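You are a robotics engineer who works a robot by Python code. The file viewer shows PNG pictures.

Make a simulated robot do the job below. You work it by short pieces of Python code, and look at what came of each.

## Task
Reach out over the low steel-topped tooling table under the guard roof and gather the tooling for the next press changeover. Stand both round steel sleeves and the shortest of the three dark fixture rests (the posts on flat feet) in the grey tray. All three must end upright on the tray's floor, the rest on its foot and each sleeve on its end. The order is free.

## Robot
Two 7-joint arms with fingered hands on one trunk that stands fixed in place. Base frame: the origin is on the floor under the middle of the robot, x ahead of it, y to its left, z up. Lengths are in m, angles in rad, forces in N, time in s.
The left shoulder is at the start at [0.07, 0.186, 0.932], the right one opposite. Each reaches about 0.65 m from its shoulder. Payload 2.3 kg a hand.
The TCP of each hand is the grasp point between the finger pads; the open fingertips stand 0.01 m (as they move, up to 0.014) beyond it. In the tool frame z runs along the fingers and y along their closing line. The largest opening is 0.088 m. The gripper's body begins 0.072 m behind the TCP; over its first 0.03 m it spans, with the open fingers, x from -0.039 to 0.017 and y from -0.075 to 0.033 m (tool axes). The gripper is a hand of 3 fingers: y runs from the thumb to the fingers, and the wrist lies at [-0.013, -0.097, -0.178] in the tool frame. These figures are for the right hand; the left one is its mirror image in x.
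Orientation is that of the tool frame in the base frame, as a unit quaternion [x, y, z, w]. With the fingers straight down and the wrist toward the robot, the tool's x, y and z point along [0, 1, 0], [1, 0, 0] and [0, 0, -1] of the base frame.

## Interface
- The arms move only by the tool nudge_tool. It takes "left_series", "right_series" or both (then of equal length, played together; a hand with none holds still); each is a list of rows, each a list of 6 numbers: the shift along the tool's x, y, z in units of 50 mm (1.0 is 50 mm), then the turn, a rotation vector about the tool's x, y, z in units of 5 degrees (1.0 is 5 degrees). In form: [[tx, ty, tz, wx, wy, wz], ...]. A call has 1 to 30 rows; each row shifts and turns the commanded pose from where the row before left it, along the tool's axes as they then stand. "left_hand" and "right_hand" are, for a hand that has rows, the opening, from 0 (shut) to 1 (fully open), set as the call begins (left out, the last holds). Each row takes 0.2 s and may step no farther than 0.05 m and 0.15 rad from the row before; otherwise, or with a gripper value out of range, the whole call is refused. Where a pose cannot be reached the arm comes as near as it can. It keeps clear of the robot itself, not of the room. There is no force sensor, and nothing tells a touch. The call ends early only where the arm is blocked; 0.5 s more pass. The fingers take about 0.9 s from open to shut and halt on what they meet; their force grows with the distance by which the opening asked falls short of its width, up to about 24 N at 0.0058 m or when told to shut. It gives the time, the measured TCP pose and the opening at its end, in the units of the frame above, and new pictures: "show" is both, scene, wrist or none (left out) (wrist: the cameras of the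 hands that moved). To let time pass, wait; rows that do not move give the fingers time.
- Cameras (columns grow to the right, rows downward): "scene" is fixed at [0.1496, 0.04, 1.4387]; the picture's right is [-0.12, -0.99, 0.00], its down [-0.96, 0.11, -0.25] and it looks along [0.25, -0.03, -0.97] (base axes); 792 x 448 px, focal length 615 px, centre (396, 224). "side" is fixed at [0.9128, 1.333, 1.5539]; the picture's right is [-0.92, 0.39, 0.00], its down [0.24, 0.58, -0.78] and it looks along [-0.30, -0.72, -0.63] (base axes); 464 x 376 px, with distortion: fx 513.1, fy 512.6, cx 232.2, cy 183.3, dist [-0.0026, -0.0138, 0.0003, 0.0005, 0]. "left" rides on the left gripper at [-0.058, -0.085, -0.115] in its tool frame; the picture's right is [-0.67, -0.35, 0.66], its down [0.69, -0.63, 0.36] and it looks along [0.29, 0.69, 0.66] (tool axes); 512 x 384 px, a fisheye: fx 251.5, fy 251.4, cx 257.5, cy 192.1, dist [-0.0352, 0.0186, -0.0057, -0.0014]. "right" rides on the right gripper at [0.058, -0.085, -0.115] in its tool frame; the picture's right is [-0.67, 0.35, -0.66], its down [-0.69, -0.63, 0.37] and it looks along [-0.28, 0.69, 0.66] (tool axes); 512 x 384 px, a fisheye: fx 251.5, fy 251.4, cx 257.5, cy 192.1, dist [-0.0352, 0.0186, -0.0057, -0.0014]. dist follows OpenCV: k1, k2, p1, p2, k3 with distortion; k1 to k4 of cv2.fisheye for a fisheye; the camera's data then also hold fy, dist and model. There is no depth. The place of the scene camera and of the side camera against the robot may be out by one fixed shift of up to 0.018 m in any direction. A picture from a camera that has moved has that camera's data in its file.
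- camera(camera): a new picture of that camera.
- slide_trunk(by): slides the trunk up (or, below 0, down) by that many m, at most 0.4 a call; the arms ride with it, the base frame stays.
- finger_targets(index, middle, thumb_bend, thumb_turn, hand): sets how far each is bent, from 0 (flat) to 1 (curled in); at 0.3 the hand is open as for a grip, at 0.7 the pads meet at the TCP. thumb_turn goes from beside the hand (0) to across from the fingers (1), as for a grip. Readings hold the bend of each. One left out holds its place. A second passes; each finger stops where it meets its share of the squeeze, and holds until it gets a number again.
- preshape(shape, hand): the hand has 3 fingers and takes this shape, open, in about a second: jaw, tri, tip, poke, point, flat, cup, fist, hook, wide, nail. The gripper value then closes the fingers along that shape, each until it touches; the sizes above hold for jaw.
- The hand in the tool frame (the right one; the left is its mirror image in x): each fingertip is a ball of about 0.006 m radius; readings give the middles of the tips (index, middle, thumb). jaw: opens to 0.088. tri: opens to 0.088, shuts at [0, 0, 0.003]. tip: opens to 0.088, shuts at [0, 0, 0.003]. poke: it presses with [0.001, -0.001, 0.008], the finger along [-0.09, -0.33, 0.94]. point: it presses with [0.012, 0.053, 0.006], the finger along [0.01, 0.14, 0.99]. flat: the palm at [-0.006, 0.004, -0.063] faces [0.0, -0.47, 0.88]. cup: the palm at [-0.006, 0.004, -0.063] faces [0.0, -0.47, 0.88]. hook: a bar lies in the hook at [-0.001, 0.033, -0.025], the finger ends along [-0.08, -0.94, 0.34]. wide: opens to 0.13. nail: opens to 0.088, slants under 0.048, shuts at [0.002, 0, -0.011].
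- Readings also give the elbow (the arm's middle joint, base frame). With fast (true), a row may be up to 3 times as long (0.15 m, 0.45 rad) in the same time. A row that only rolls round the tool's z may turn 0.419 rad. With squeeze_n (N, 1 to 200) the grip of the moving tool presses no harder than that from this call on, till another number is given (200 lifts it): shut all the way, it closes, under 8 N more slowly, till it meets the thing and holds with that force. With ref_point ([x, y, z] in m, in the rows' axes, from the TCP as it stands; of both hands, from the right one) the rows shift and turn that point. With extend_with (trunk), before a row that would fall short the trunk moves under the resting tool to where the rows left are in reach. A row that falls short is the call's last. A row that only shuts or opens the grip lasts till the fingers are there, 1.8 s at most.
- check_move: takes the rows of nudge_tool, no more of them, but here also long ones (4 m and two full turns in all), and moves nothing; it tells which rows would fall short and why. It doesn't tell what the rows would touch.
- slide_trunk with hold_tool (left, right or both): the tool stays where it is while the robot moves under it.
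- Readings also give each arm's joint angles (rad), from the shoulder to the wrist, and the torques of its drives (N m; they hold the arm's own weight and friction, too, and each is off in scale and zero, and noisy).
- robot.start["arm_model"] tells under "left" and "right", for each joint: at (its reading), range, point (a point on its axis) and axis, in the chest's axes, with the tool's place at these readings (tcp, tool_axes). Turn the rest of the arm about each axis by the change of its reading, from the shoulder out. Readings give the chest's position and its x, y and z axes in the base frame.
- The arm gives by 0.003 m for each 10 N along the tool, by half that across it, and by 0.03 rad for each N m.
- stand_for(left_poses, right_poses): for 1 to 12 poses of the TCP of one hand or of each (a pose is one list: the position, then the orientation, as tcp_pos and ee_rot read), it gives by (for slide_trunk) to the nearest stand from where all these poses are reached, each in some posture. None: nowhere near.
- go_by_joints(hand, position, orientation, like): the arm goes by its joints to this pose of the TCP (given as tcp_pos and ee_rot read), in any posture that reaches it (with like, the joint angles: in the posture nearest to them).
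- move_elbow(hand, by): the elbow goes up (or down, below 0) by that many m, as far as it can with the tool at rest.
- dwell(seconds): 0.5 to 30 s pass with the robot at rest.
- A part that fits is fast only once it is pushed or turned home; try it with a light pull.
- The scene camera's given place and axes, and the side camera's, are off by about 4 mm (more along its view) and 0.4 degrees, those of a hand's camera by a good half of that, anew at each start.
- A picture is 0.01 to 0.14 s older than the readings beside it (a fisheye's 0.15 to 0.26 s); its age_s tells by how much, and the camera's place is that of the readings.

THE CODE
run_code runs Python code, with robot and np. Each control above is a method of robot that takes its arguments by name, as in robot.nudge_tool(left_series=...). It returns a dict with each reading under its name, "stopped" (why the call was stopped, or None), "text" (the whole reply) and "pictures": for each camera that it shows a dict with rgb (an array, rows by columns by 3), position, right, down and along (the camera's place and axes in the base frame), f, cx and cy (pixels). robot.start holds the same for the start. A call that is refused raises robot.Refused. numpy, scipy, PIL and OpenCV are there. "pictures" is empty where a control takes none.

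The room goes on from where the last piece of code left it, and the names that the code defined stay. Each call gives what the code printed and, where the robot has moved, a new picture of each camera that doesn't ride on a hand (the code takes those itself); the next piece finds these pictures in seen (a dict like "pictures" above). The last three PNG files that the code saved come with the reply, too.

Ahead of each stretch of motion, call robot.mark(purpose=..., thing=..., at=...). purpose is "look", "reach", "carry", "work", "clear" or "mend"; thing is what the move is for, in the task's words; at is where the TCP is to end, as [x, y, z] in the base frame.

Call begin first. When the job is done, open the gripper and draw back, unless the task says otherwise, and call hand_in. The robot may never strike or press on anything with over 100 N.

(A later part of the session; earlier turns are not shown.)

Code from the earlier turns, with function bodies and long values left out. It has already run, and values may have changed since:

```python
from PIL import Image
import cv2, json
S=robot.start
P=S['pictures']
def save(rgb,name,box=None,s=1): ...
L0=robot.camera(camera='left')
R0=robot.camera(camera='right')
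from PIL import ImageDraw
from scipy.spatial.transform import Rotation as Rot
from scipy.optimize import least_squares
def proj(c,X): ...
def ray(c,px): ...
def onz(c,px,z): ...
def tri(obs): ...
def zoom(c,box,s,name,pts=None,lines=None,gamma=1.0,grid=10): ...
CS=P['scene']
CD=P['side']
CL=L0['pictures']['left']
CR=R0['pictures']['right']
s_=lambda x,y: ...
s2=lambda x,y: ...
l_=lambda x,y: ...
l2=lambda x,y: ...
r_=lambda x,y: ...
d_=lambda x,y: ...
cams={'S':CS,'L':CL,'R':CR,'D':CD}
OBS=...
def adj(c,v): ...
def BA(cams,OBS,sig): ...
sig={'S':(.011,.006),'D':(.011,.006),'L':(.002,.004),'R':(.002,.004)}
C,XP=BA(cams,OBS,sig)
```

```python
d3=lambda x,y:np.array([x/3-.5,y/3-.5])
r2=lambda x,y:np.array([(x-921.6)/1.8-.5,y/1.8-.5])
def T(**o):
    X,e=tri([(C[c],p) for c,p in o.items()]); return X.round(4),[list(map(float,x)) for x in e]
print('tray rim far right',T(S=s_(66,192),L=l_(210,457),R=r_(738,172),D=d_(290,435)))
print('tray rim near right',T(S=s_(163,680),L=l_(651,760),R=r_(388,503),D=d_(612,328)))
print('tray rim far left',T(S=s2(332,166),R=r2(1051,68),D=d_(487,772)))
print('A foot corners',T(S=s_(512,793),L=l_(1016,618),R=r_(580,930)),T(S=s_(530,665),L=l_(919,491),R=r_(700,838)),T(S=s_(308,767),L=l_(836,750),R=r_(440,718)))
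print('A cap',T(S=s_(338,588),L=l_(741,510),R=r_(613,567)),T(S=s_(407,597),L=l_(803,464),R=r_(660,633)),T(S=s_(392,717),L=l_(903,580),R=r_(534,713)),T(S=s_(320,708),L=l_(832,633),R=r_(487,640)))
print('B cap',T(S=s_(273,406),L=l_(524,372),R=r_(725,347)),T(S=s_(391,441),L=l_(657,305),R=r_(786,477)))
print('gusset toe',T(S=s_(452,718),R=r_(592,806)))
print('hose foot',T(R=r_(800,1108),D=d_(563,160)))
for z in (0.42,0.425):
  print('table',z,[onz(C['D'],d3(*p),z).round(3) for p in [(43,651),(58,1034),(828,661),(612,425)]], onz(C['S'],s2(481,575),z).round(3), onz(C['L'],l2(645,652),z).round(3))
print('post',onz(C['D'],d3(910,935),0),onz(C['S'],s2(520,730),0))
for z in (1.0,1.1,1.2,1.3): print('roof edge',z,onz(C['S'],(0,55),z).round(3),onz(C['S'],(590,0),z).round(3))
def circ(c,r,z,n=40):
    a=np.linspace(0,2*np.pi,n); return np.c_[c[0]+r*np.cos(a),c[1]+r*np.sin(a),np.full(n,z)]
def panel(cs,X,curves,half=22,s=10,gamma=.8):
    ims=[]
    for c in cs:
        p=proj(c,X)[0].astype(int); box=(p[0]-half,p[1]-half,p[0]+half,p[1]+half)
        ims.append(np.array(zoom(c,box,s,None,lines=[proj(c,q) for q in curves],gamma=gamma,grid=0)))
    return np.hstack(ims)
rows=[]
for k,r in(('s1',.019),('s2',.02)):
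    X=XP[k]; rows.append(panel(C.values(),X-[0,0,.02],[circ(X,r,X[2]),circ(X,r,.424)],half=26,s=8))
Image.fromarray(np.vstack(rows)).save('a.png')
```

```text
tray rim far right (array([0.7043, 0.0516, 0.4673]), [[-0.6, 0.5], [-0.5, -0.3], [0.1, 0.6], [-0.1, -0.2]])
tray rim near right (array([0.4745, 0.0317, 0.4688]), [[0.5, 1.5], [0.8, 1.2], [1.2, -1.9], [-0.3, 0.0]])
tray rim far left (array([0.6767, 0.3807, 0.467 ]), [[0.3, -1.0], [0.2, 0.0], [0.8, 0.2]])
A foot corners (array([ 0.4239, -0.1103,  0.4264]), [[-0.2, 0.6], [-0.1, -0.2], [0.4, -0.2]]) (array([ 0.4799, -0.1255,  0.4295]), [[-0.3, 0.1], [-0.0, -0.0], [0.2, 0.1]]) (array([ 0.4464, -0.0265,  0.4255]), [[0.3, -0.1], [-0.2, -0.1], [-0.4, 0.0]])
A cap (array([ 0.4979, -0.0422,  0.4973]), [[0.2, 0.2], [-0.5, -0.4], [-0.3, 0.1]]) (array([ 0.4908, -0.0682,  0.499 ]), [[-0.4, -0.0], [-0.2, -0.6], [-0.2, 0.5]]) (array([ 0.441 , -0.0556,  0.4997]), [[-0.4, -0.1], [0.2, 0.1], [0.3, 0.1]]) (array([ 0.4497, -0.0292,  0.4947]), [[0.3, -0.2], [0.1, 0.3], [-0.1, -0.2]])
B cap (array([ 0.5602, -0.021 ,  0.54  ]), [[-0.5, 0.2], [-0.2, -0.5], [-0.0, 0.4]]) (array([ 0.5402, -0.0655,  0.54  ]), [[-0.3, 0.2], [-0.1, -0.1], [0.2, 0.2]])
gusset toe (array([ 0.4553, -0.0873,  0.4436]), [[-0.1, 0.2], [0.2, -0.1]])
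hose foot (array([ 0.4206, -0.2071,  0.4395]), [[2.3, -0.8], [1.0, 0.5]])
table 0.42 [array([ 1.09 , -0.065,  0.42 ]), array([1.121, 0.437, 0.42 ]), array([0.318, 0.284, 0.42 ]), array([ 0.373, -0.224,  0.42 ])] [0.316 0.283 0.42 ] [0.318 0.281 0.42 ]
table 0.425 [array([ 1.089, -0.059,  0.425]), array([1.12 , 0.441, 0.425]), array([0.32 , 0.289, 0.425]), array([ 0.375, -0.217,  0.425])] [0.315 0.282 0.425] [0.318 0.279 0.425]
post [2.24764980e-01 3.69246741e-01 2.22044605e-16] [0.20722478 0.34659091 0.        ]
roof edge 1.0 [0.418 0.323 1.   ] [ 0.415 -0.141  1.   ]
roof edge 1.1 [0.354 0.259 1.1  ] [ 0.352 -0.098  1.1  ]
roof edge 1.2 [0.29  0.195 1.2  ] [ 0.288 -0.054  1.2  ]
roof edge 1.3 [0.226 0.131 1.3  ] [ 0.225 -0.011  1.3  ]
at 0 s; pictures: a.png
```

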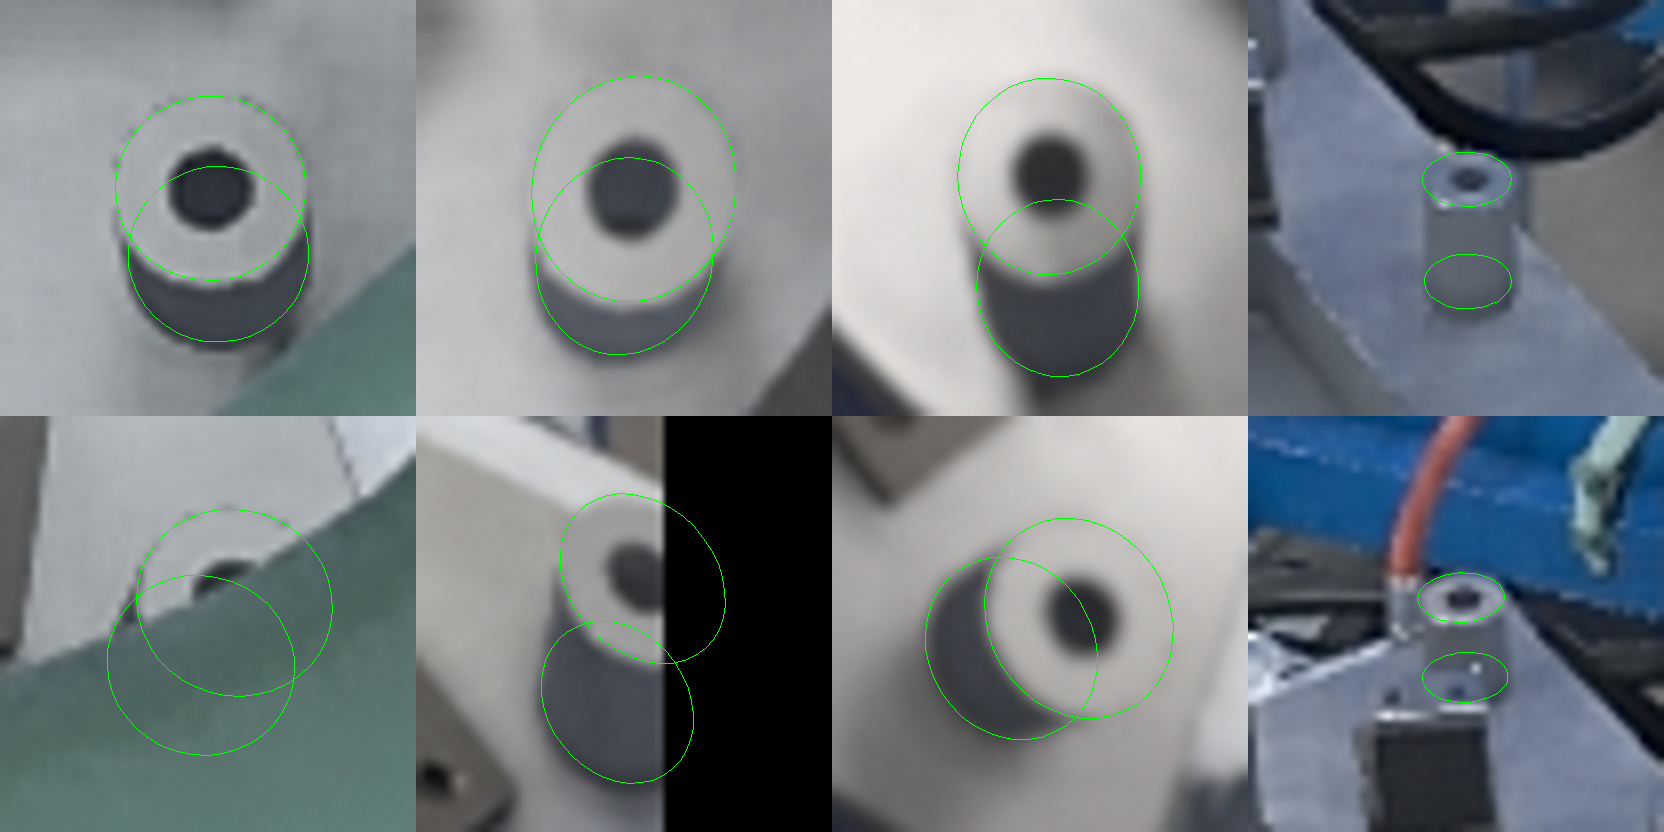

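```python
hs=[d3(*p) for p in [(579,422),(585,390),(603,355),(635,318),(670,275),(697,230),(711,185),(715,140),(714,100)]]
hr=[r_(800,1108),r_(850,1112),r_(890,1150),r_(925,1230),r2(1290,640),r2(1298,688)]
hrr=np.vstack([np.linspace(hr[i],hr[i+1],30) for i in range(len(hr)-1)])
for p in hs:
    best=min(((np.abs(np.array(tri([(C['D'],p),(C['R'],q)])[1])).sum(),i) for i,q in enumerate(hrr)))
    print(p.round(0),tri([(C['D'],p),(C['R'],hrr[best[1]])])[0].round(3),best)
AM=S['arm_model']
def chest(r): return np.array(r['chest position']),np.array(r['chest axes']).T
def fk(h,q,ch):
    m=AM[h]; R=np.eye(3); t=np.zeros(3); pts=[]
    for i in range(7):
        p=np.array(m['point'][i]); a=np.array(m['axis'][i]); a=a/np.linalg.norm(a)
        pts.append(R@p+t)
        Ri=Rot.from_rotvec(a*(q[i]-m['at'][i])).as_matrix()
        t=R@(p-Ri@p)+t; R=R@Ri
    p=R@np.array(m['tcp'])+t; Rt=R@np.array(m['tool_axes']).T
    return ch[0]+ch[1]@p, ch[1]@Rt, np.array([ch[0]+ch[1]@x for x in pts])
for h in('left','right'):
    p,R,pts=fk(h,S[h+'_joint angles'],chest(S)); print(p.round(4),S[h+'_tcp_pos'],Rot.from_matrix(R).as_quat().round(3)); print(pts.round(3))
    
def Rdown(yaw,tilt=0):
    y=np.array([np.cos(np.radians(yaw)),np.sin(np.radians(yaw)),0]); z=np.array([0,0,-1.]); x=np.cross(y,z)
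    return np.c_[x,y,z]@Rot.from_rotvec([np.radians(tilt),0,0]).as_matrix()
def pose(p,yaw,tilt=0): return list(map(float,p))+list(map(float,Rot.from_matrix(Rdown(yaw,tilt)).as_quat()))
print(robot.stand_for(left_poses=[pose([.384,.049,.46],-20),pose([.53,.24,.46],0)],right_poses=[pose([.416,-.15,.452],0),pose([.47,-.047,.478],75),pose([.53,.09,.48],45),pose([.6,.1,.456],30)])['text'])
```

```text
[192. 140.] [ 0.36  -0.402  0.309] (np.float64(0.0), 134)
[194. 130.] [ 0.408 -0.219  0.485] (np.float64(0.0), 55)
[200. 118.] [ 0.38  -0.224  0.527] (np.float64(0.6), 87)
[211. 106.] [ 0.363 -0.153  0.615] (np.float64(0.0), 14)
[223.  91.] [ 0.3   -0.209  0.633] (np.float64(8.5), 149)
[232.  76.] [ 0.291 -0.151  0.72 ] (np.float64(19.4), 149)
[236.  61.] [ 0.288 -0.107  0.793] (np.float64(16.7), 149)
[238.  46.] [ 0.288 -0.077  0.854] (np.float64(555.0), 17)
[238.  33.] [ 0.289 -0.057  0.9  ] (np.float64(61.7), 117)
[0.3944 0.1724 0.7276] [0.4186, 0.1722, 0.716] [0.706 0.708 0.012 0.011]
[[0.069 0.133 0.932]
 [0.069 0.187 0.932]
 [0.11  0.184 0.987]
 [0.223 0.178 1.103]
 [0.26  0.179 1.042]
 [0.292 0.185 0.902]
 [0.326 0.185 0.859]]
[ 0.3543 -0.1322  0.7483] [0.3803, -0.1325, 0.7375] [0.706 0.706 0.049 0.039]
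[[ 0.069 -0.132  0.932]
 [ 0.069 -0.185  0.932]
 [ 0.103 -0.183  0.992]
 [ 0.201 -0.172  1.121]
 [ 0.227 -0.161  1.055]
 [ 0.236 -0.147  0.913]
 [ 0.274 -0.147  0.873]]
by: None
at 0 s; pictures: scene, side
```

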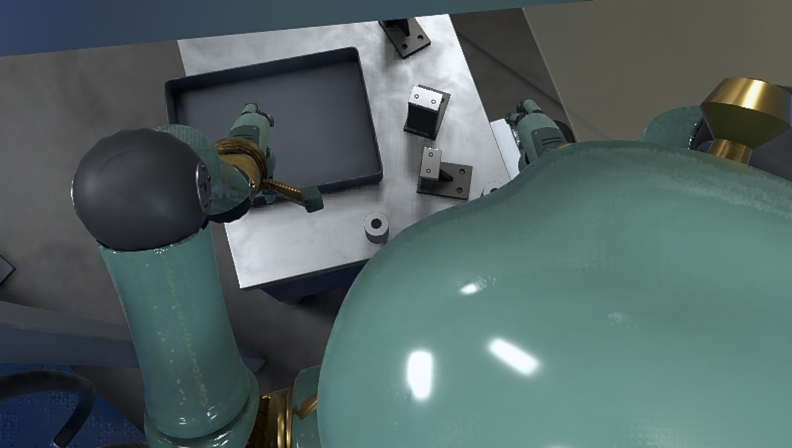

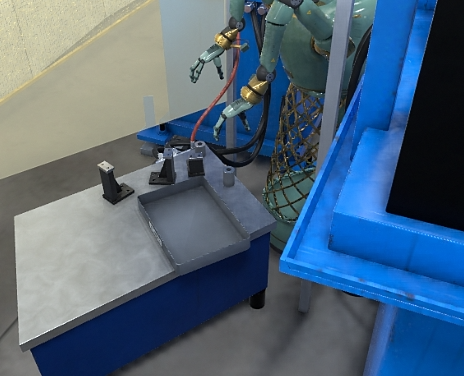

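```python
def tcp(r,h): return np.array(r[h+'_tcp_pos']),Rot.from_quat(r[h+'_ee_rot']).as_matrix()
pts=[];ln=[]
for h in('left','right'):
    p,R=tcp(S,h)
    pts+= [p+R@np.array(f) for f in S[h+'_fingertips']]+[p+R@np.array([.013 if h=='left' else -.013,-.097,-.178]),np.array(S[h+'_elbow'])]
    ln.append(fk(h,S[h+'_joint angles'],chest(S))[2])
zoom(C['D'],(170,0,340,160),7,'a.png',pts=proj(C['D'],pts),lines=[proj(C['D'],l) for l in ln])
zoom(C['S'],(40,60,600,448),3,'b.png',pts=proj(C['S'],pts),lines=[proj(C['S'],l) for l in ln],grid=20)
for nm,kw in [('s1 L',dict(left_poses=[pose([.384,.049,.46],-20)])),('tray L',dict(left_poses=[pose([.53,.24,.46],0)])),('s2 R',dict(right_poses=[pose([.416,-.15,.452],0)])),('A R75',dict(right_poses=[pose([.47,-.047,.478],75)])),('A R-15',dict(right_poses=[pose([.47,-.047,.478],-15)])),('tray R',dict(right_poses=[pose([.53,.09,.48],45)])),('tray R2',dict(right_poses=[pose([.6,.1,.456],30)])),('A L',dict(left_poses=[pose([.47,-.047,.478],-105)])),('s2 L',dict(left_poses=[pose([.416,-.15,.452],-60)]))]:
    print(nm,robot.stand_for(**kw)['text'])
```

```text
s1 L by: -0.1
tray L by: -0.3
s2 R by: -0.1
A R75 by: -0.3
A R-15 by: -0.3
tray R by: None
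tray R2 by: None
A L by: None
s2 L by: -0.3
at 0 s; pictures: scene, side, a.png, b.png
```

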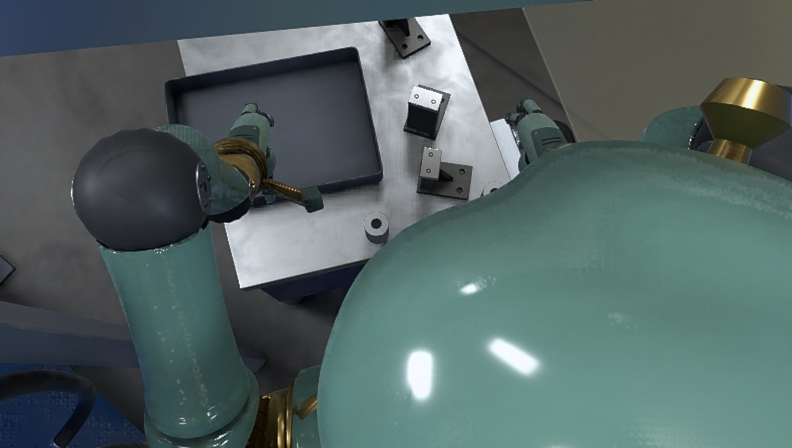

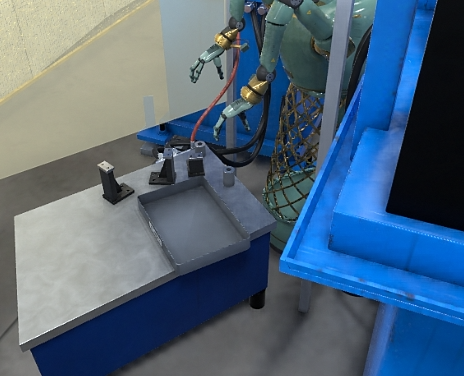

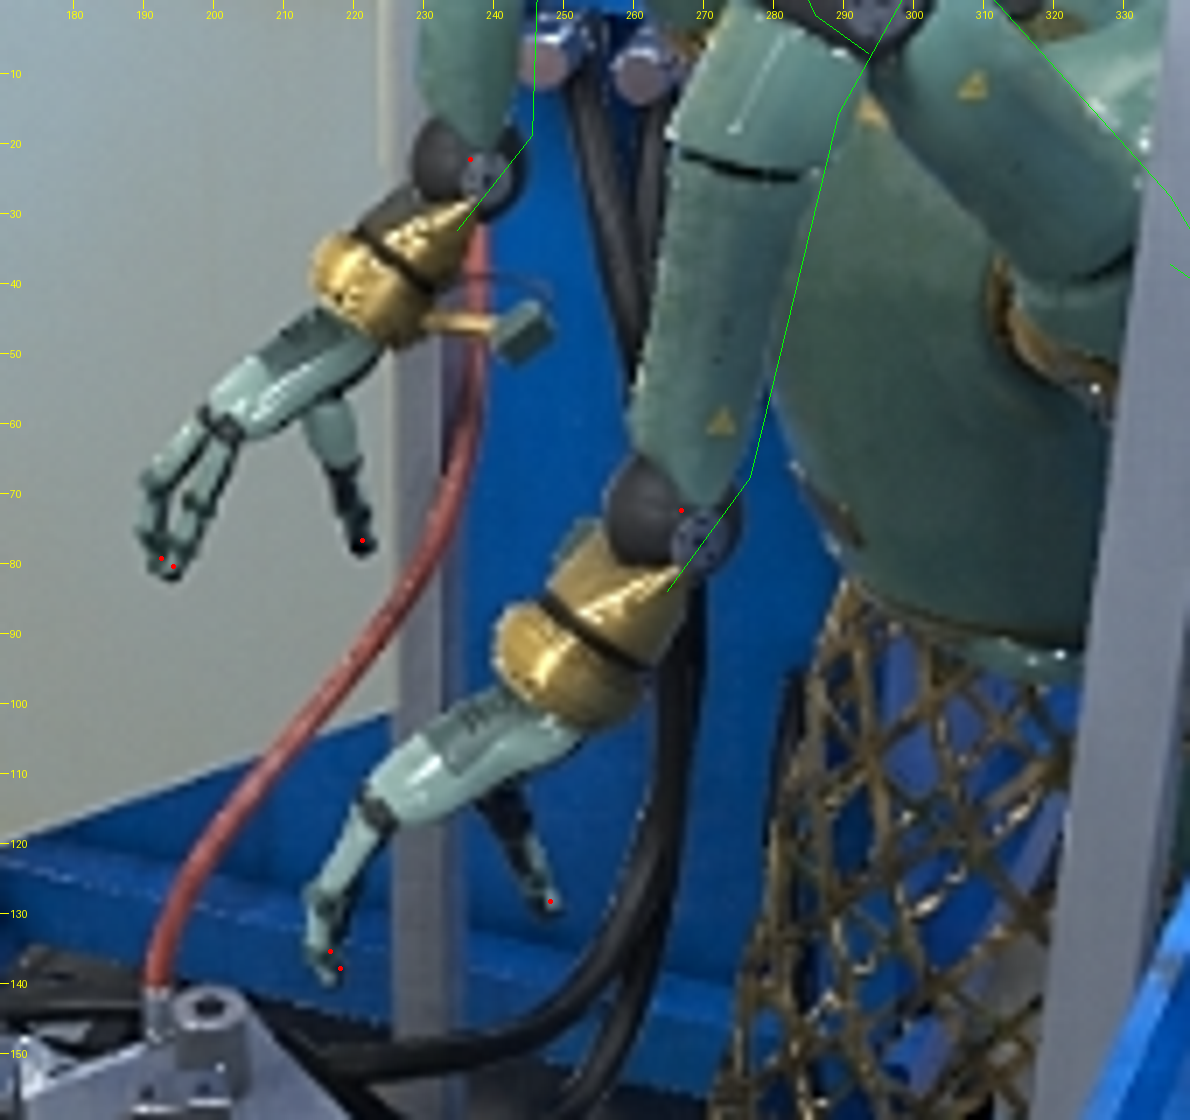

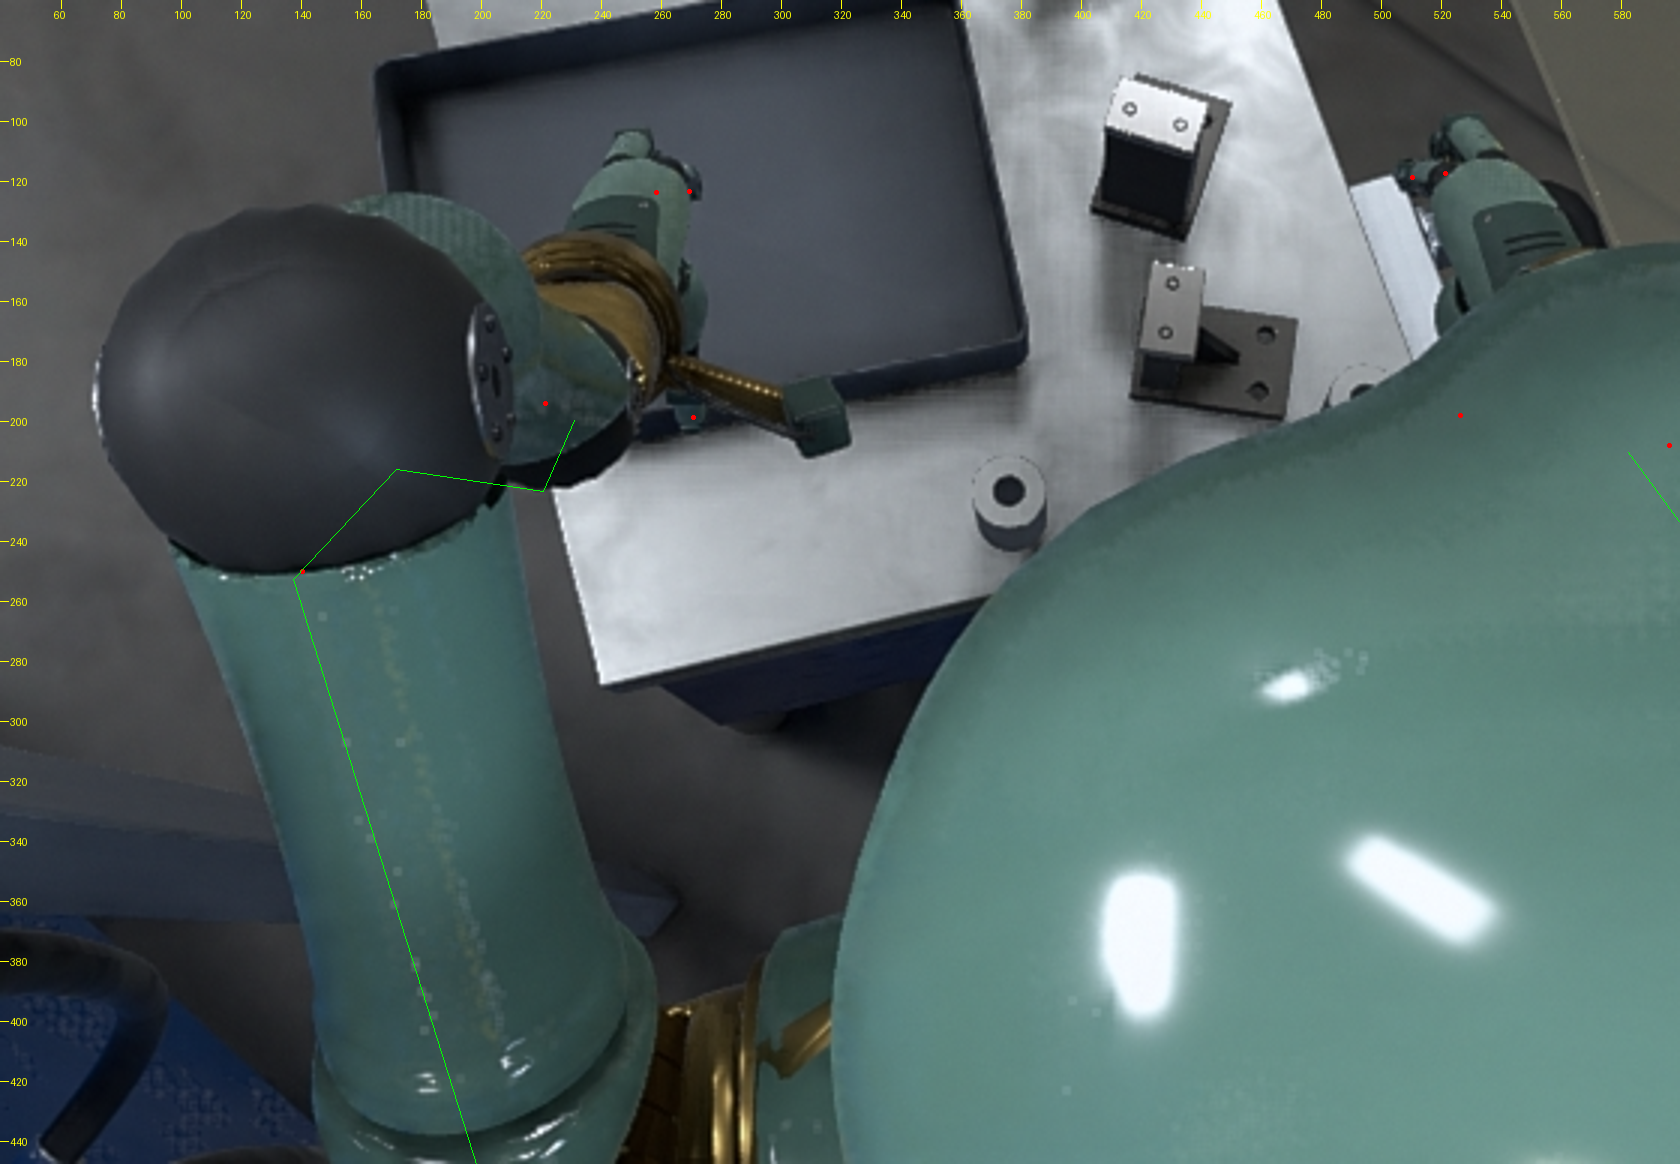

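```python
def row(p0,R0,p1,R1):
    return list(map(float,R0.T@(np.array(p1)-p0)/.05))+list(map(float,np.degrees(Rot.from_matrix(R0.T@R1).as_rotvec())/5))
def RY(yaw,lean=0,tilt=0):
    return Rdown(yaw,tilt)@Rot.from_rotvec([0,np.radians(lean),0]).as_matrix()
print(RY(-105,20).round(2))
p0,R0_=tcp(S,'left')
for x in (.55,.58,.6,.62,.64):
    print(x,robot.check_move(left_series=[row(p0,R0_,[x,.172,.716],RY(0))])['text'])
# posts
for c,px in (('D',d3(693,440)),('D',d3(693,20)),('D',d3(910,930)),('D',d3(1035,10))):
    d=ray(C[c],px); print(C[c]['position']+d*(.215-C[c]['position'][0])/d[0])
# rest A wire model
def rest_model(c,ang,ztop,zt=.422):
    u=np.array([np.cos(ang),np.sin(ang),0]); w=np.array([-u[1],u[0],0]); c=np.array([c[0],c[1],0]); ez=np.array([0,0,1.])
    def box(u0,u1,hw,z0,z1):
        L=[]
        q=[(u0,-hw),(u1,-hw),(u1,hw),(u0,hw),(u0,-hw)]
        for z in(z0,z1): L.append(np.array([c+a*u+b*w+z*ez for a,b in q]))
        for a,b in q[:4]: L.append(np.array([c+a*u+b*w+z*ez for z in(z0,z1)]))
        return L
    return box(-.0135,.0135,.026,ztop-.005,ztop)+box(-.015,.072,.029,zt,zt+.009)+[np.array([c+.043*u+(zt+.009)*ez,c+.043*u+(zt+.018)*ez,c+.011*u+(ztop-.012)*ez])]
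cA=(XP['Af']+XP['An'])/2; dA=XP['Af']-XP['An']; print(cA,np.degrees(np.arctan2(dA[1],dA[0])))
cB=(XP['Bl']+XP['Br'])/2; dB=XP['Bl']-XP['Br']; print(cB,np.degrees(np.arctan2(dB[1],dB[0])))
mA=rest_model(cA,np.radians(-105),.4985); mB=rest_model(cB,np.radians(-25),.539)
a=panel([C['S'],C['L'],C['R']],[.465,-.07,.46],mA,half=40,s=7,gamma=.5)
b=panel([C['S'],C['L'],C['R']],[.465,-.07,.46],[],half=40,s=7,gamma=.5)
Image.fromarray(np.vstack([a,b])).save('a.png')
zoom(C['D'],(90,135,215,210),12,'b.png',gamma=.55)
```

```text
[[ 0.91 -0.26  0.33]
 [-0.24 -0.97 -0.09]
 [ 0.34  0.   -0.94]]
0.55 every row is in reach
left fingertips at the last pose, as now bent (base frame): [[0.598, 0.166, 0.714], [0.599, 0.18, 0.713], [0.499, 0.171, 0.715]]
0.58 every row is in reach
left fingertips at the last pose, as now bent (base frame): [[0.628, 0.166, 0.714], [0.629, 0.18, 0.713], [0.529, 0.171, 0.715]]
0.6 every row is in reach
left fingertips at the last pose, as now bent (base frame): [[0.648, 0.166, 0.714], [0.649, 0.18, 0.714], [0.549, 0.171, 0.715]]
0.62 left hand would fall short: row 1 (row 1: the arm is stretched; short by 0.012 m and 0.0 rad; no clear posture reaches the last pose from here; it does with the tool turned by [0.367, -0.367, 0.0] rad about the base axes; with extend_with the robot looks for a place from which the rows are in reach)
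left fingertips at the last pose, as now bent (base frame): [[0.668, 0.166, 0.715], [0.669, 0.18, 0.714], [0.569, 0.171, 0.715]]
0.64 left hand would fall short: row 1 (row 1: the arm is stretched; short by 0.033 m and 0.0 rad; no clear posture reaches the last pose from here; it does with the tool turned by [0.0, -0.524, 0.0] rad about the base axes; with extend_with the robot looks for a place from which the rows are in reach)
left fingertips at the last pose, as now bent (base frame): [[0.688, 0.166, 0.715], [0.689, 0.18, 0.714], [0.589, 0.171, 0.715]]
[ 0.215      -0.32861598  0.28456524]
[ 0.215      -0.3230829   0.89202327]
[ 0.215       0.35418355 -0.01365742]
[0.215      0.3516451  1.12716811]
[ 0.47072773 -0.04675058  0.4982628 ] -14.643688368210983
[ 0.56252749 -0.0486675   0.53901371] 64.9659005032882
at 0 s; pictures: scene, side, a.png, b.png
```

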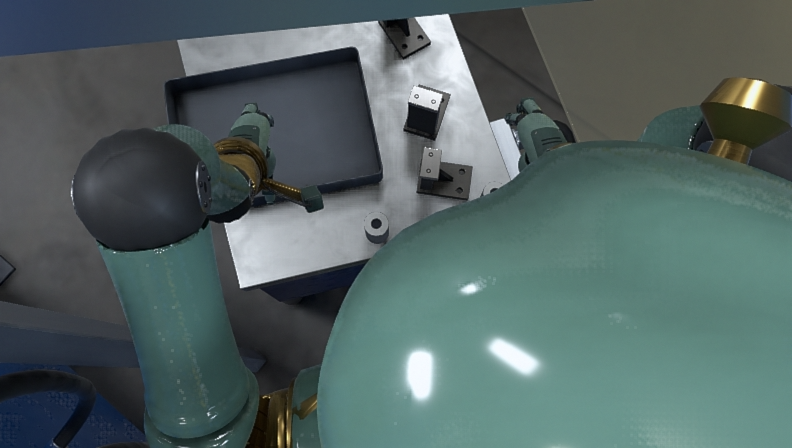

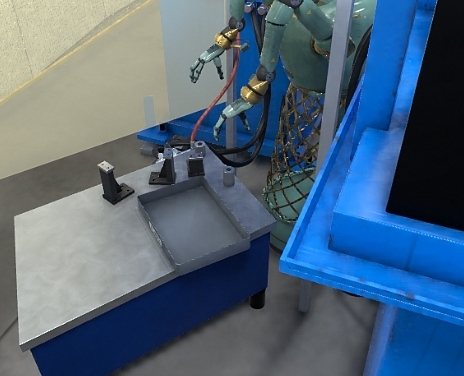

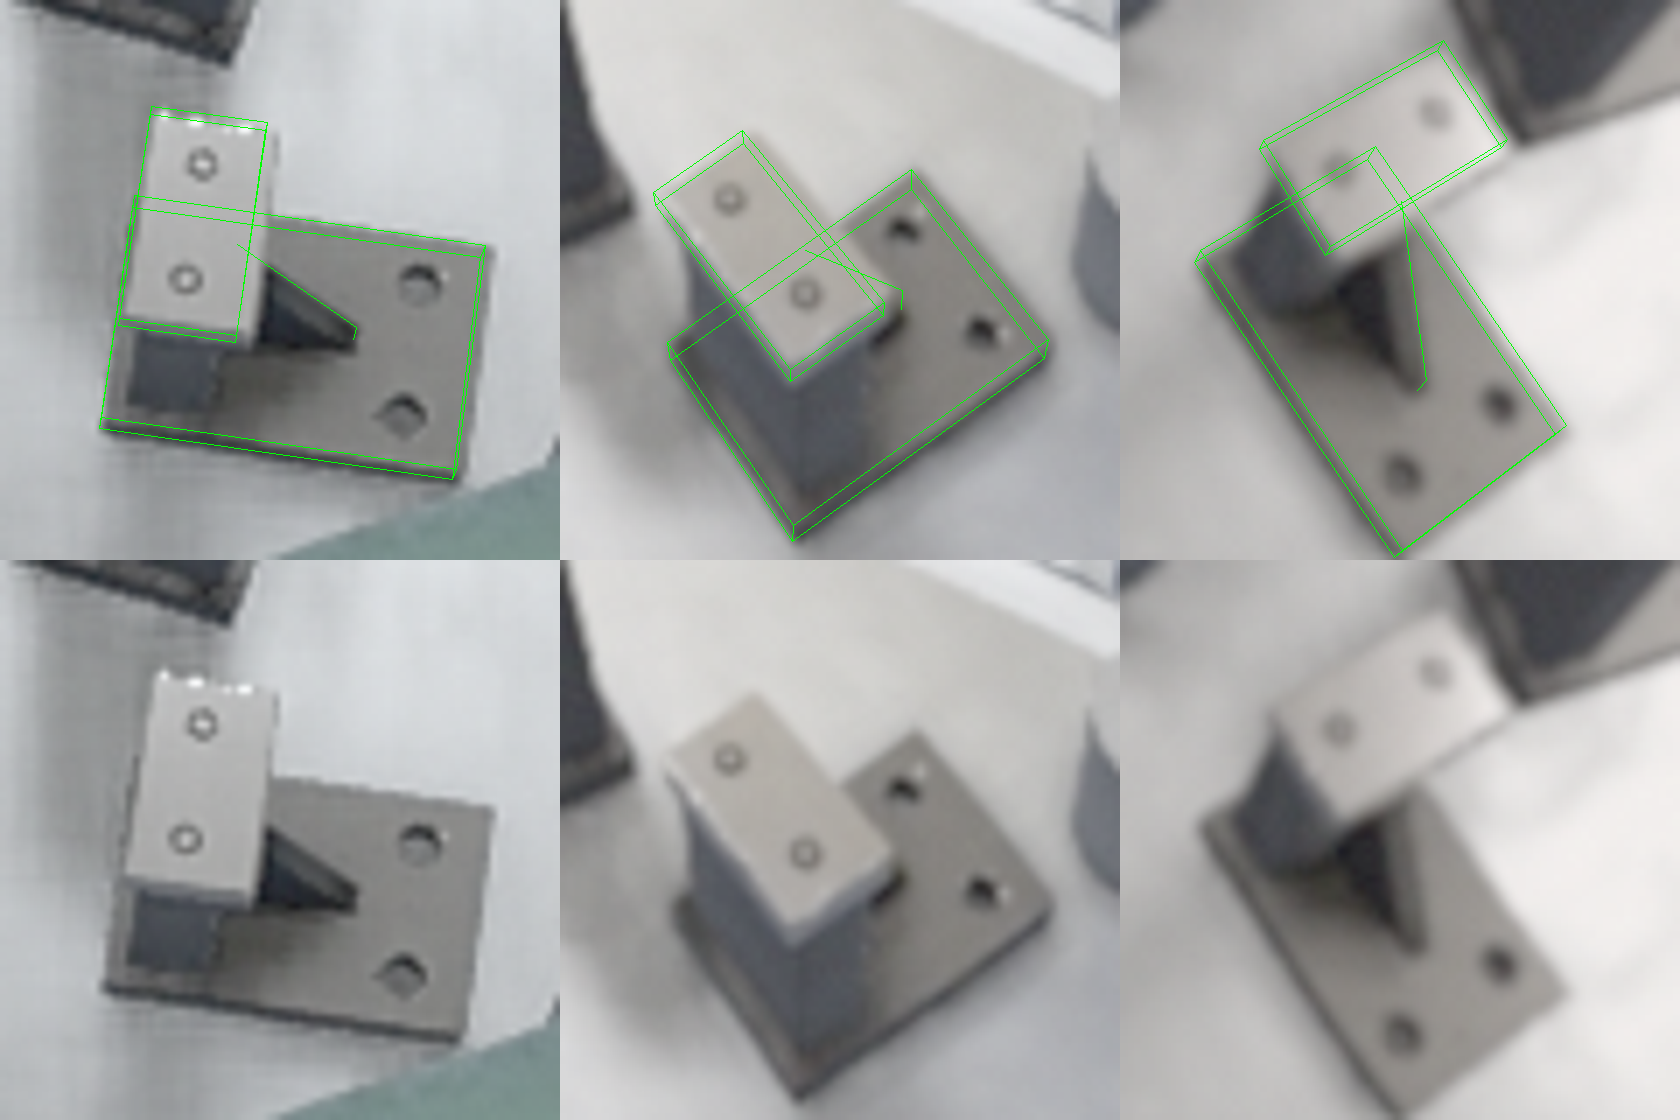

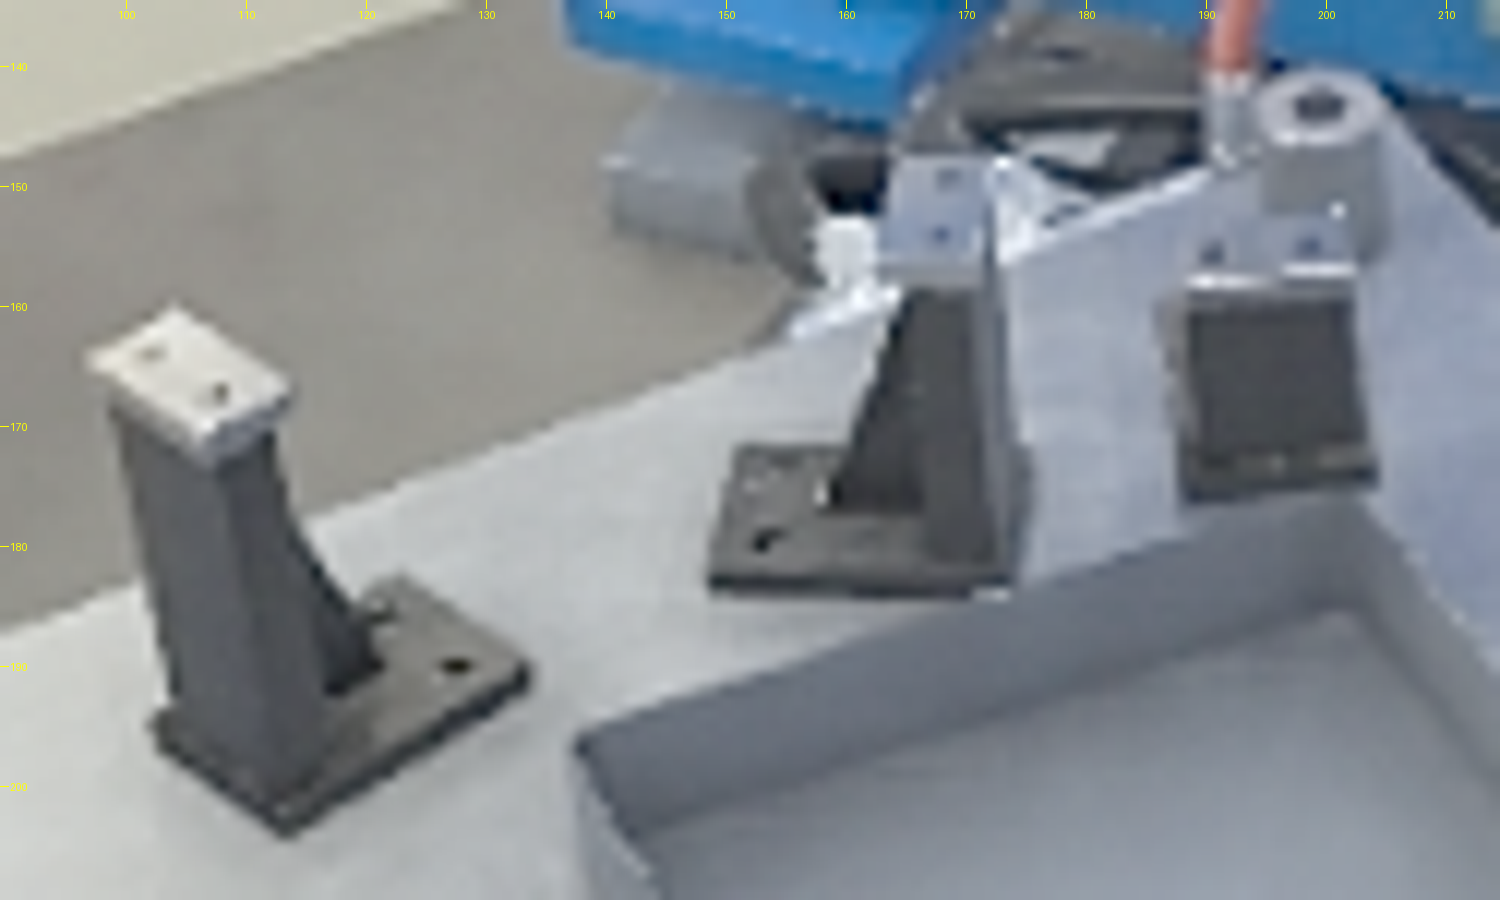

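```python
zoom(C['R'],(130,280,280,384),9,'a.png',gamma=.8)
im=C['R']['rgb'].astype(float); red=im[...,0]-(im[...,1]+im[...,2])/2
for y in range(305,384,8):
    r=red[y,170:240]; m=r.max(); idx=np.where(r>m/2)[0]; xc=170+idx.mean(); print(y,xc,len(idx),round(r[r>m*.15].sum()/m,1),ray(C['R'],(xc,y)).round(3))
im=C['D']['rgb'].astype(float); red=im[...,0]-(im[...,1]+im[...,2])/2
for y in range(34,142,8):
    x0=int(np.interp(y,[p[1] for p in hs[::-1]],[p[0] for p in hs[::-1]])); r=red[y,x0-7:x0+8]; r=r-np.median(np.r_[r[:2],r[-2:]]); m=r.max(); print(y,x0,round(r[r>m*.15].sum()/m,1))
zoom(C['D'],(170,0,300,170),6,'b.png',gamma=.8)
```

```text
305 186.0 9 9.2 [ 0.312 -0.346 -0.885]
313 190.5 8 8.9 [ 0.292 -0.375 -0.88 ]
321 194.0 9 9.8 [ 0.27  -0.401 -0.875]
329 196.0 9 10.5 [ 0.245 -0.422 -0.873]
337 198.0 9 11.1 [ 0.219 -0.442 -0.87 ]
345 199.5 10 11.6 [ 0.193 -0.46  -0.867]
353 201.5 10 12.3 [ 0.166 -0.479 -0.862]
361 203.5 10 13.0 [ 0.139 -0.497 -0.856]
369 205.0 11 14.4 [ 0.111 -0.514 -0.851]
377 208.0 11 13.6 [ 0.085 -0.533 -0.842]
34 237 7.7
42 237 6.1
50 237 3.2
58 236 7.4
66 234 6.6
74 232 6.5
82 228 5.2
90 223 4.8
98 217 4.7
106 210 6.7
114 203 5.2
122 198 4.7
130 194 4.3
138 192 4.8
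at 0 s; pictures: a.png, b.png
```

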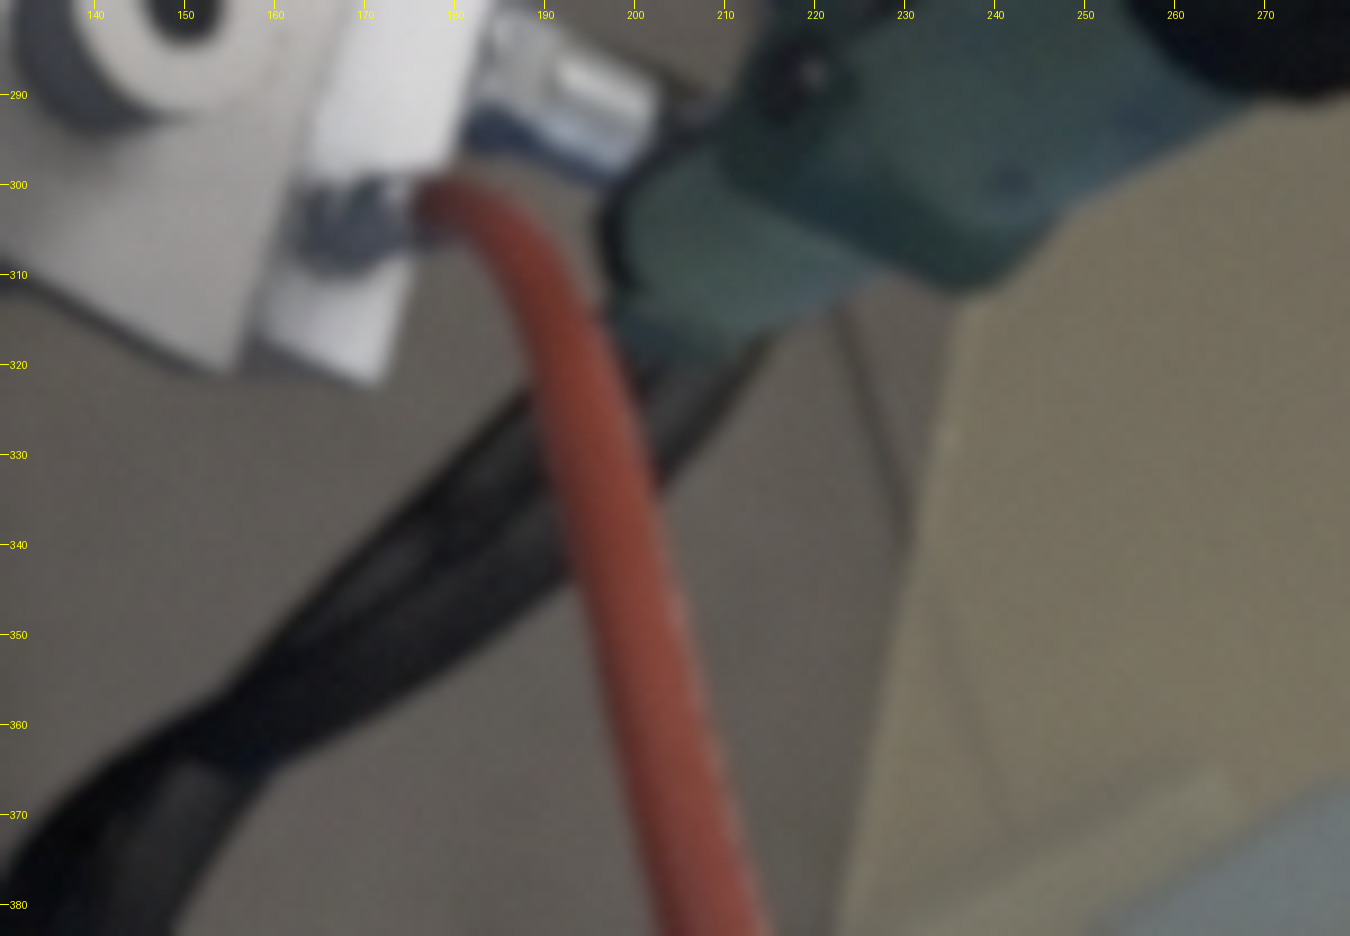

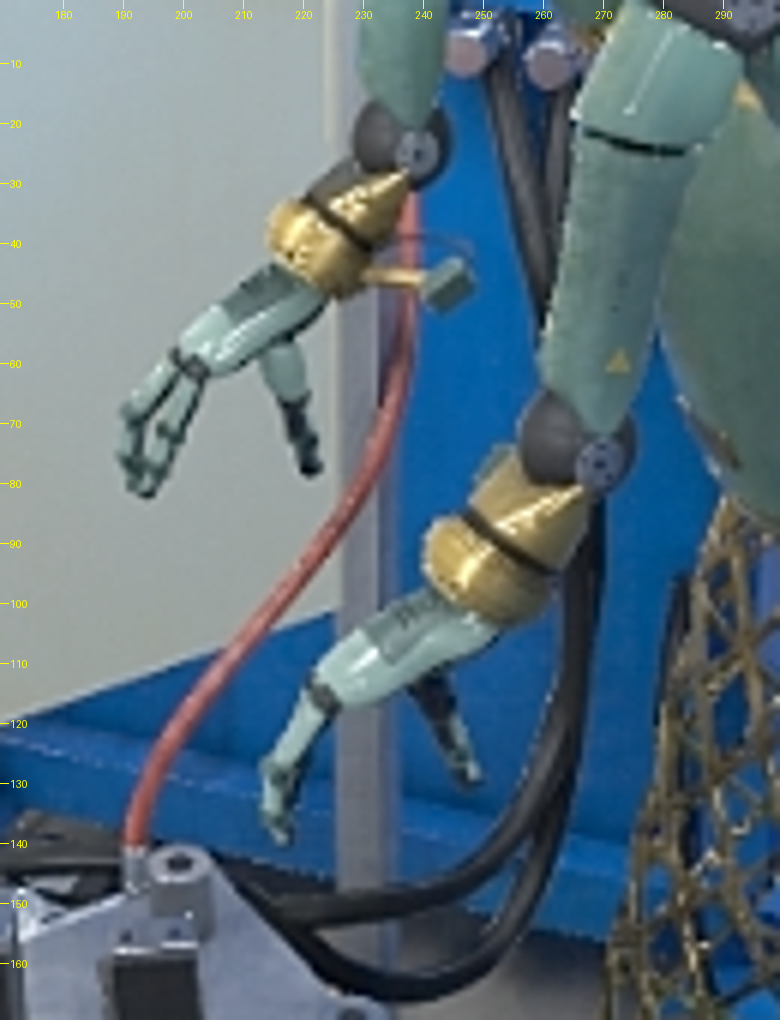

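```python
def rep(r):
    print('t',r['t'],'stopped',r['stopped'],'chest',r.get('chest position'),r.get('chest axes')[0] if r.get('chest axes') else None)
    for h in('left','right'):
        if h+'_tcp_pos' in r:
            p,R=tcp(r,h); print(h,p,'y',R[:,1].round(3),'z',R[:,2].round(3),'w',r[h+'_width'],'elbow',r[h+'_elbow'],'\n   q',r[h+'_joint angles'],'tq',r[h+'_joint torques'],'\n   tips',r[h+'_fingertips'])
robot.mark(purpose='reach',thing='the left steel sleeve',at=[0.4186,0.1722,0.516])
r=robot.slide_trunk(by=-0.2); rep(r); print(r['text'])
L1=robot.camera(camera='left')['pictures']['left']; R1=robot.camera(camera='right')['pictures']['right']
save(np.hstack([L1['rgb'],R1['rgb']]),'c.png',None,1.8)
```

```text
t 2.9 stopped None chest [0.0238, 0.0001, 0.7359] [0.9995, 0.0, -0.0331]
left [0.4196 0.1712 0.5164] y [ 1.     0.003 -0.003] z [-0.003 -0.    -1.   ] w 0.088 elbow [0.2263, 0.176, 0.9027] 
   q [2.494, -0.04, -0.01, 2.251, -0.042, 0.435, 0.077] tq [3.48, -0.2, -0.09, -1.35, 0.02, 0.36, 0.04] 
   tips [[-0.0049, 0.0492, 0.0027], [0.0088, 0.0504, 0.0026], [-0.0002, -0.0496, 0.0009]]
right [ 0.3792 -0.1328  0.5391] y [0.996 0.001 0.09 ] z [ 0.09   0.014 -0.996] w 0.0876 elbow [0.2033, -0.1737, 0.9205] 
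   q [2.621, -0.035, 0.216, 2.524, 0.297, 0.689, -0.129] tq [4.4, -1.79, 0.16, -1.23, -0.29, 0.84, 0.17] 
   tips [[0.0053, 0.0491, 0.0016], [-0.0086, 0.05, 0.0036], [0.0, -0.05, 0.0016]]
t: 2.9
left_tcp_pos: [0.4196, 0.1712, 0.5164]
left_ee_rot: [0.706, 0.708, -0.001, -0.001]
left_width: 0.088
left_shape: jaw
left_bend: [0.3, 0.3, 0.3, 0.97]
left_fingertips: [[-0.0049, 0.0492, 0.0027], [0.0088, 0.0504, 0.0026], [-0.0002, -0.0496, 0.0009]]
left_joint angles: [2.494, -0.04, -0.01, 2.251, -0.042, 0.435, 0.077]
left_joint torques: [3.48, -0.2, -0.09, -1.35, 0.02, 0.36, 0.04]
left_elbow: [0.2263, 0.176, 0.9027]
right_tcp_pos: [0.3792, -0.1328, 0.5391]
right_ee_rot: [0.706, 0.707, 0.037, 0.027]
right_width: 0.0876
right_shape: jaw
right_bend: [0.3, 0.3, 0.3, 0.97]
right_fingertips: [[0.0053, 0.0491, 0.0016], [-0.0086, 0.05, 0.0036], [0.0, -0.05, 0.0016]]
right_joint angles: [2.621, -0.035, 0.216, 2.524, 0.297, 0.689, -0.129]
right_joint torques: [4.4, -1.79, 0.16, -1.23, -0.29, 0.84, 0.17]
right_elbow: [0.2033, -0.1737, 0.9205]
trunk travel left (down, up): [-0.29, 0.55]
chest position: [0.0238, 0.0001, 0.7359]
chest axes: [[0.9995, 0.0, -0.0331], [0.0, 1.0, -0.0005], [0.0331, 0.0005, 0.9995]]
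at 3 s; pictures: scene, side, c.png
```

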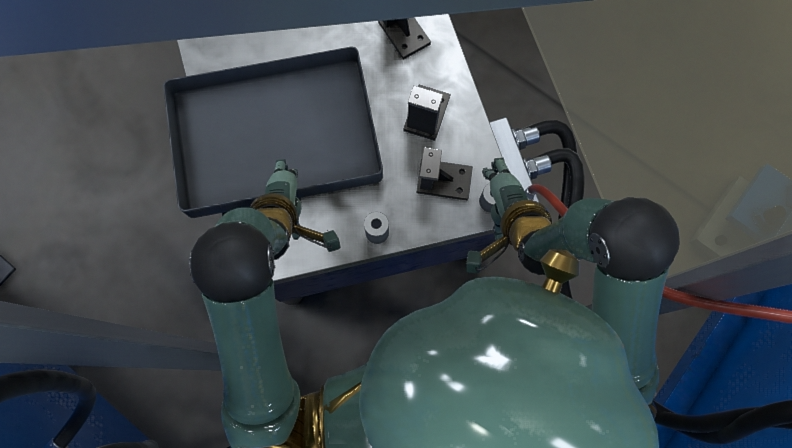

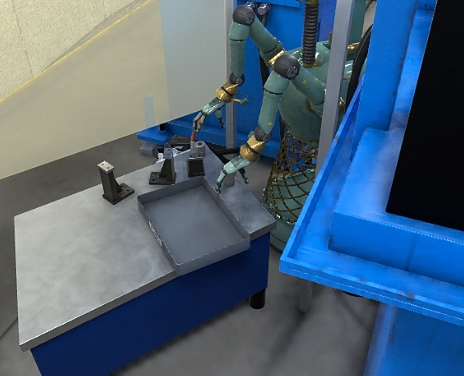

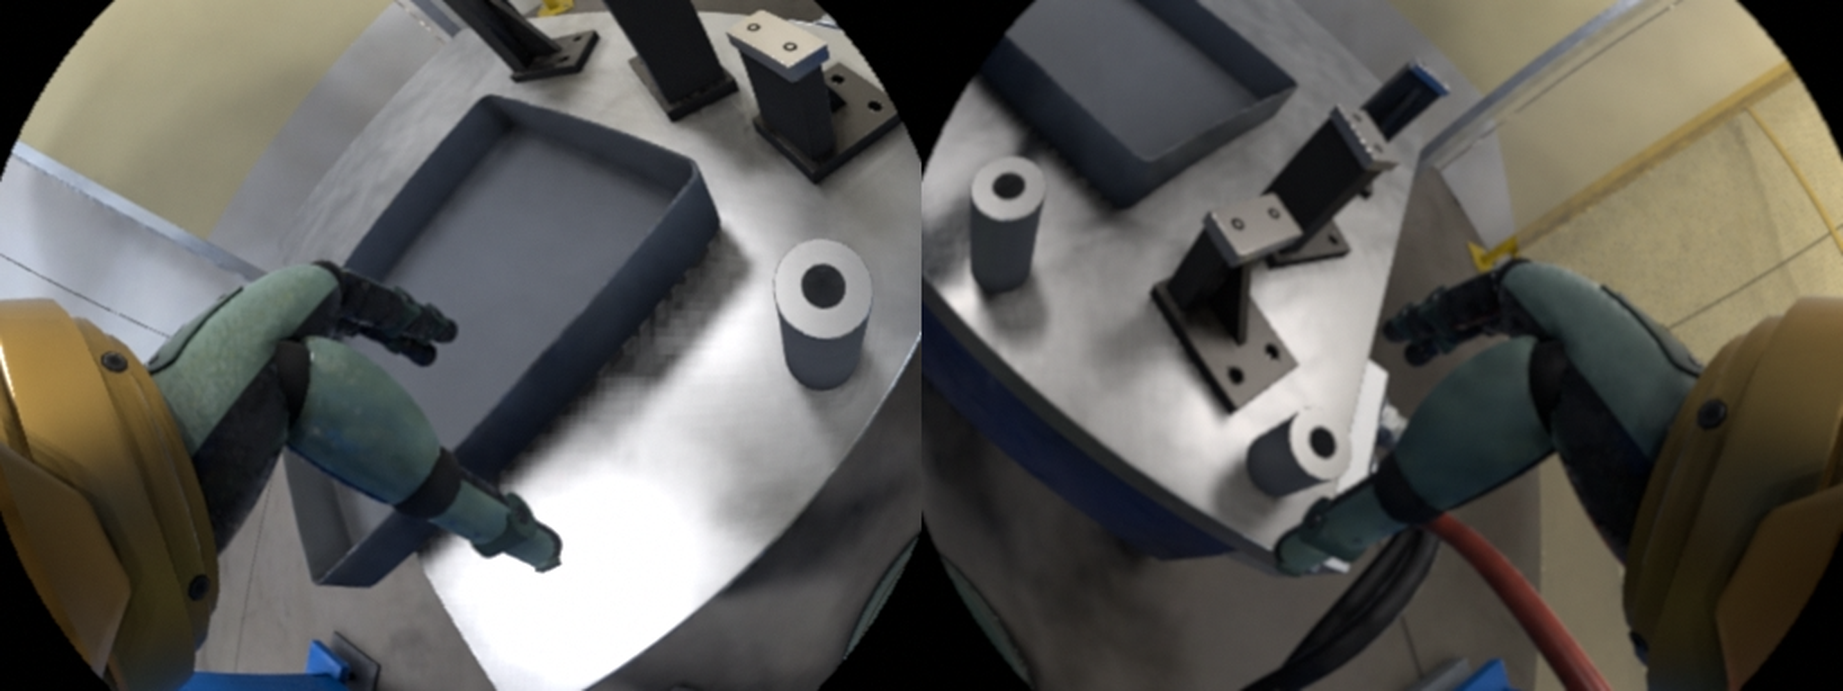

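```python
def rest_model(c,ang,ztop,zt=.422):
    u=np.array([np.cos(ang),np.sin(ang),0]); w=np.array([-u[1],u[0],0]); c=np.array([c[0],c[1],0]); ez=np.array([0,0,1.])
    def box(u0,u1,hw,z0,z1):
        L=[]
        q=[(u0,-hw),(u1,-hw),(u1,hw),(u0,hw),(u0,-hw)]
        for z in(z0,z1): L.append(np.array([c+a*u+b*w+z*ez for a,b in q]))
        for a,b in q[:4]: L.append(np.array([c+a*u+b*w+z*ez for z in(z0,z1)]))
        return L
    return box(-.012,.017,.026,ztop-.008,ztop)+box(-.015,.074,.029,zt,zt+.009)+box(-.01,.01,.024,zt+.009,ztop-.008)+[np.array([c+.044*u+(zt+.009)*ez,c+.044*u+(zt+.014)*ez,c+.01*u+(ztop-.02)*ez])]
mA=rest_model(cA,np.radians(-105),.4985)
cv=[circ(XP[k],.02,z) for k in('s1','s2') for z in (XP[k][2],.422)]
zoom(L1,(390,0,512,225),6,'a.png',lines=[proj(L1,q) for q in mA+cv],gamma=.6)
zoom(R1,(15,75,250,290),6,'b.png',lines=[proj(R1,q) for q in mA+cv],gamma=.6)
zoom(R1,(115,100,225,235),10,'c.png',gamma=.45)
```

```text
at 3 s; pictures: a.png, b.png, c.png
```

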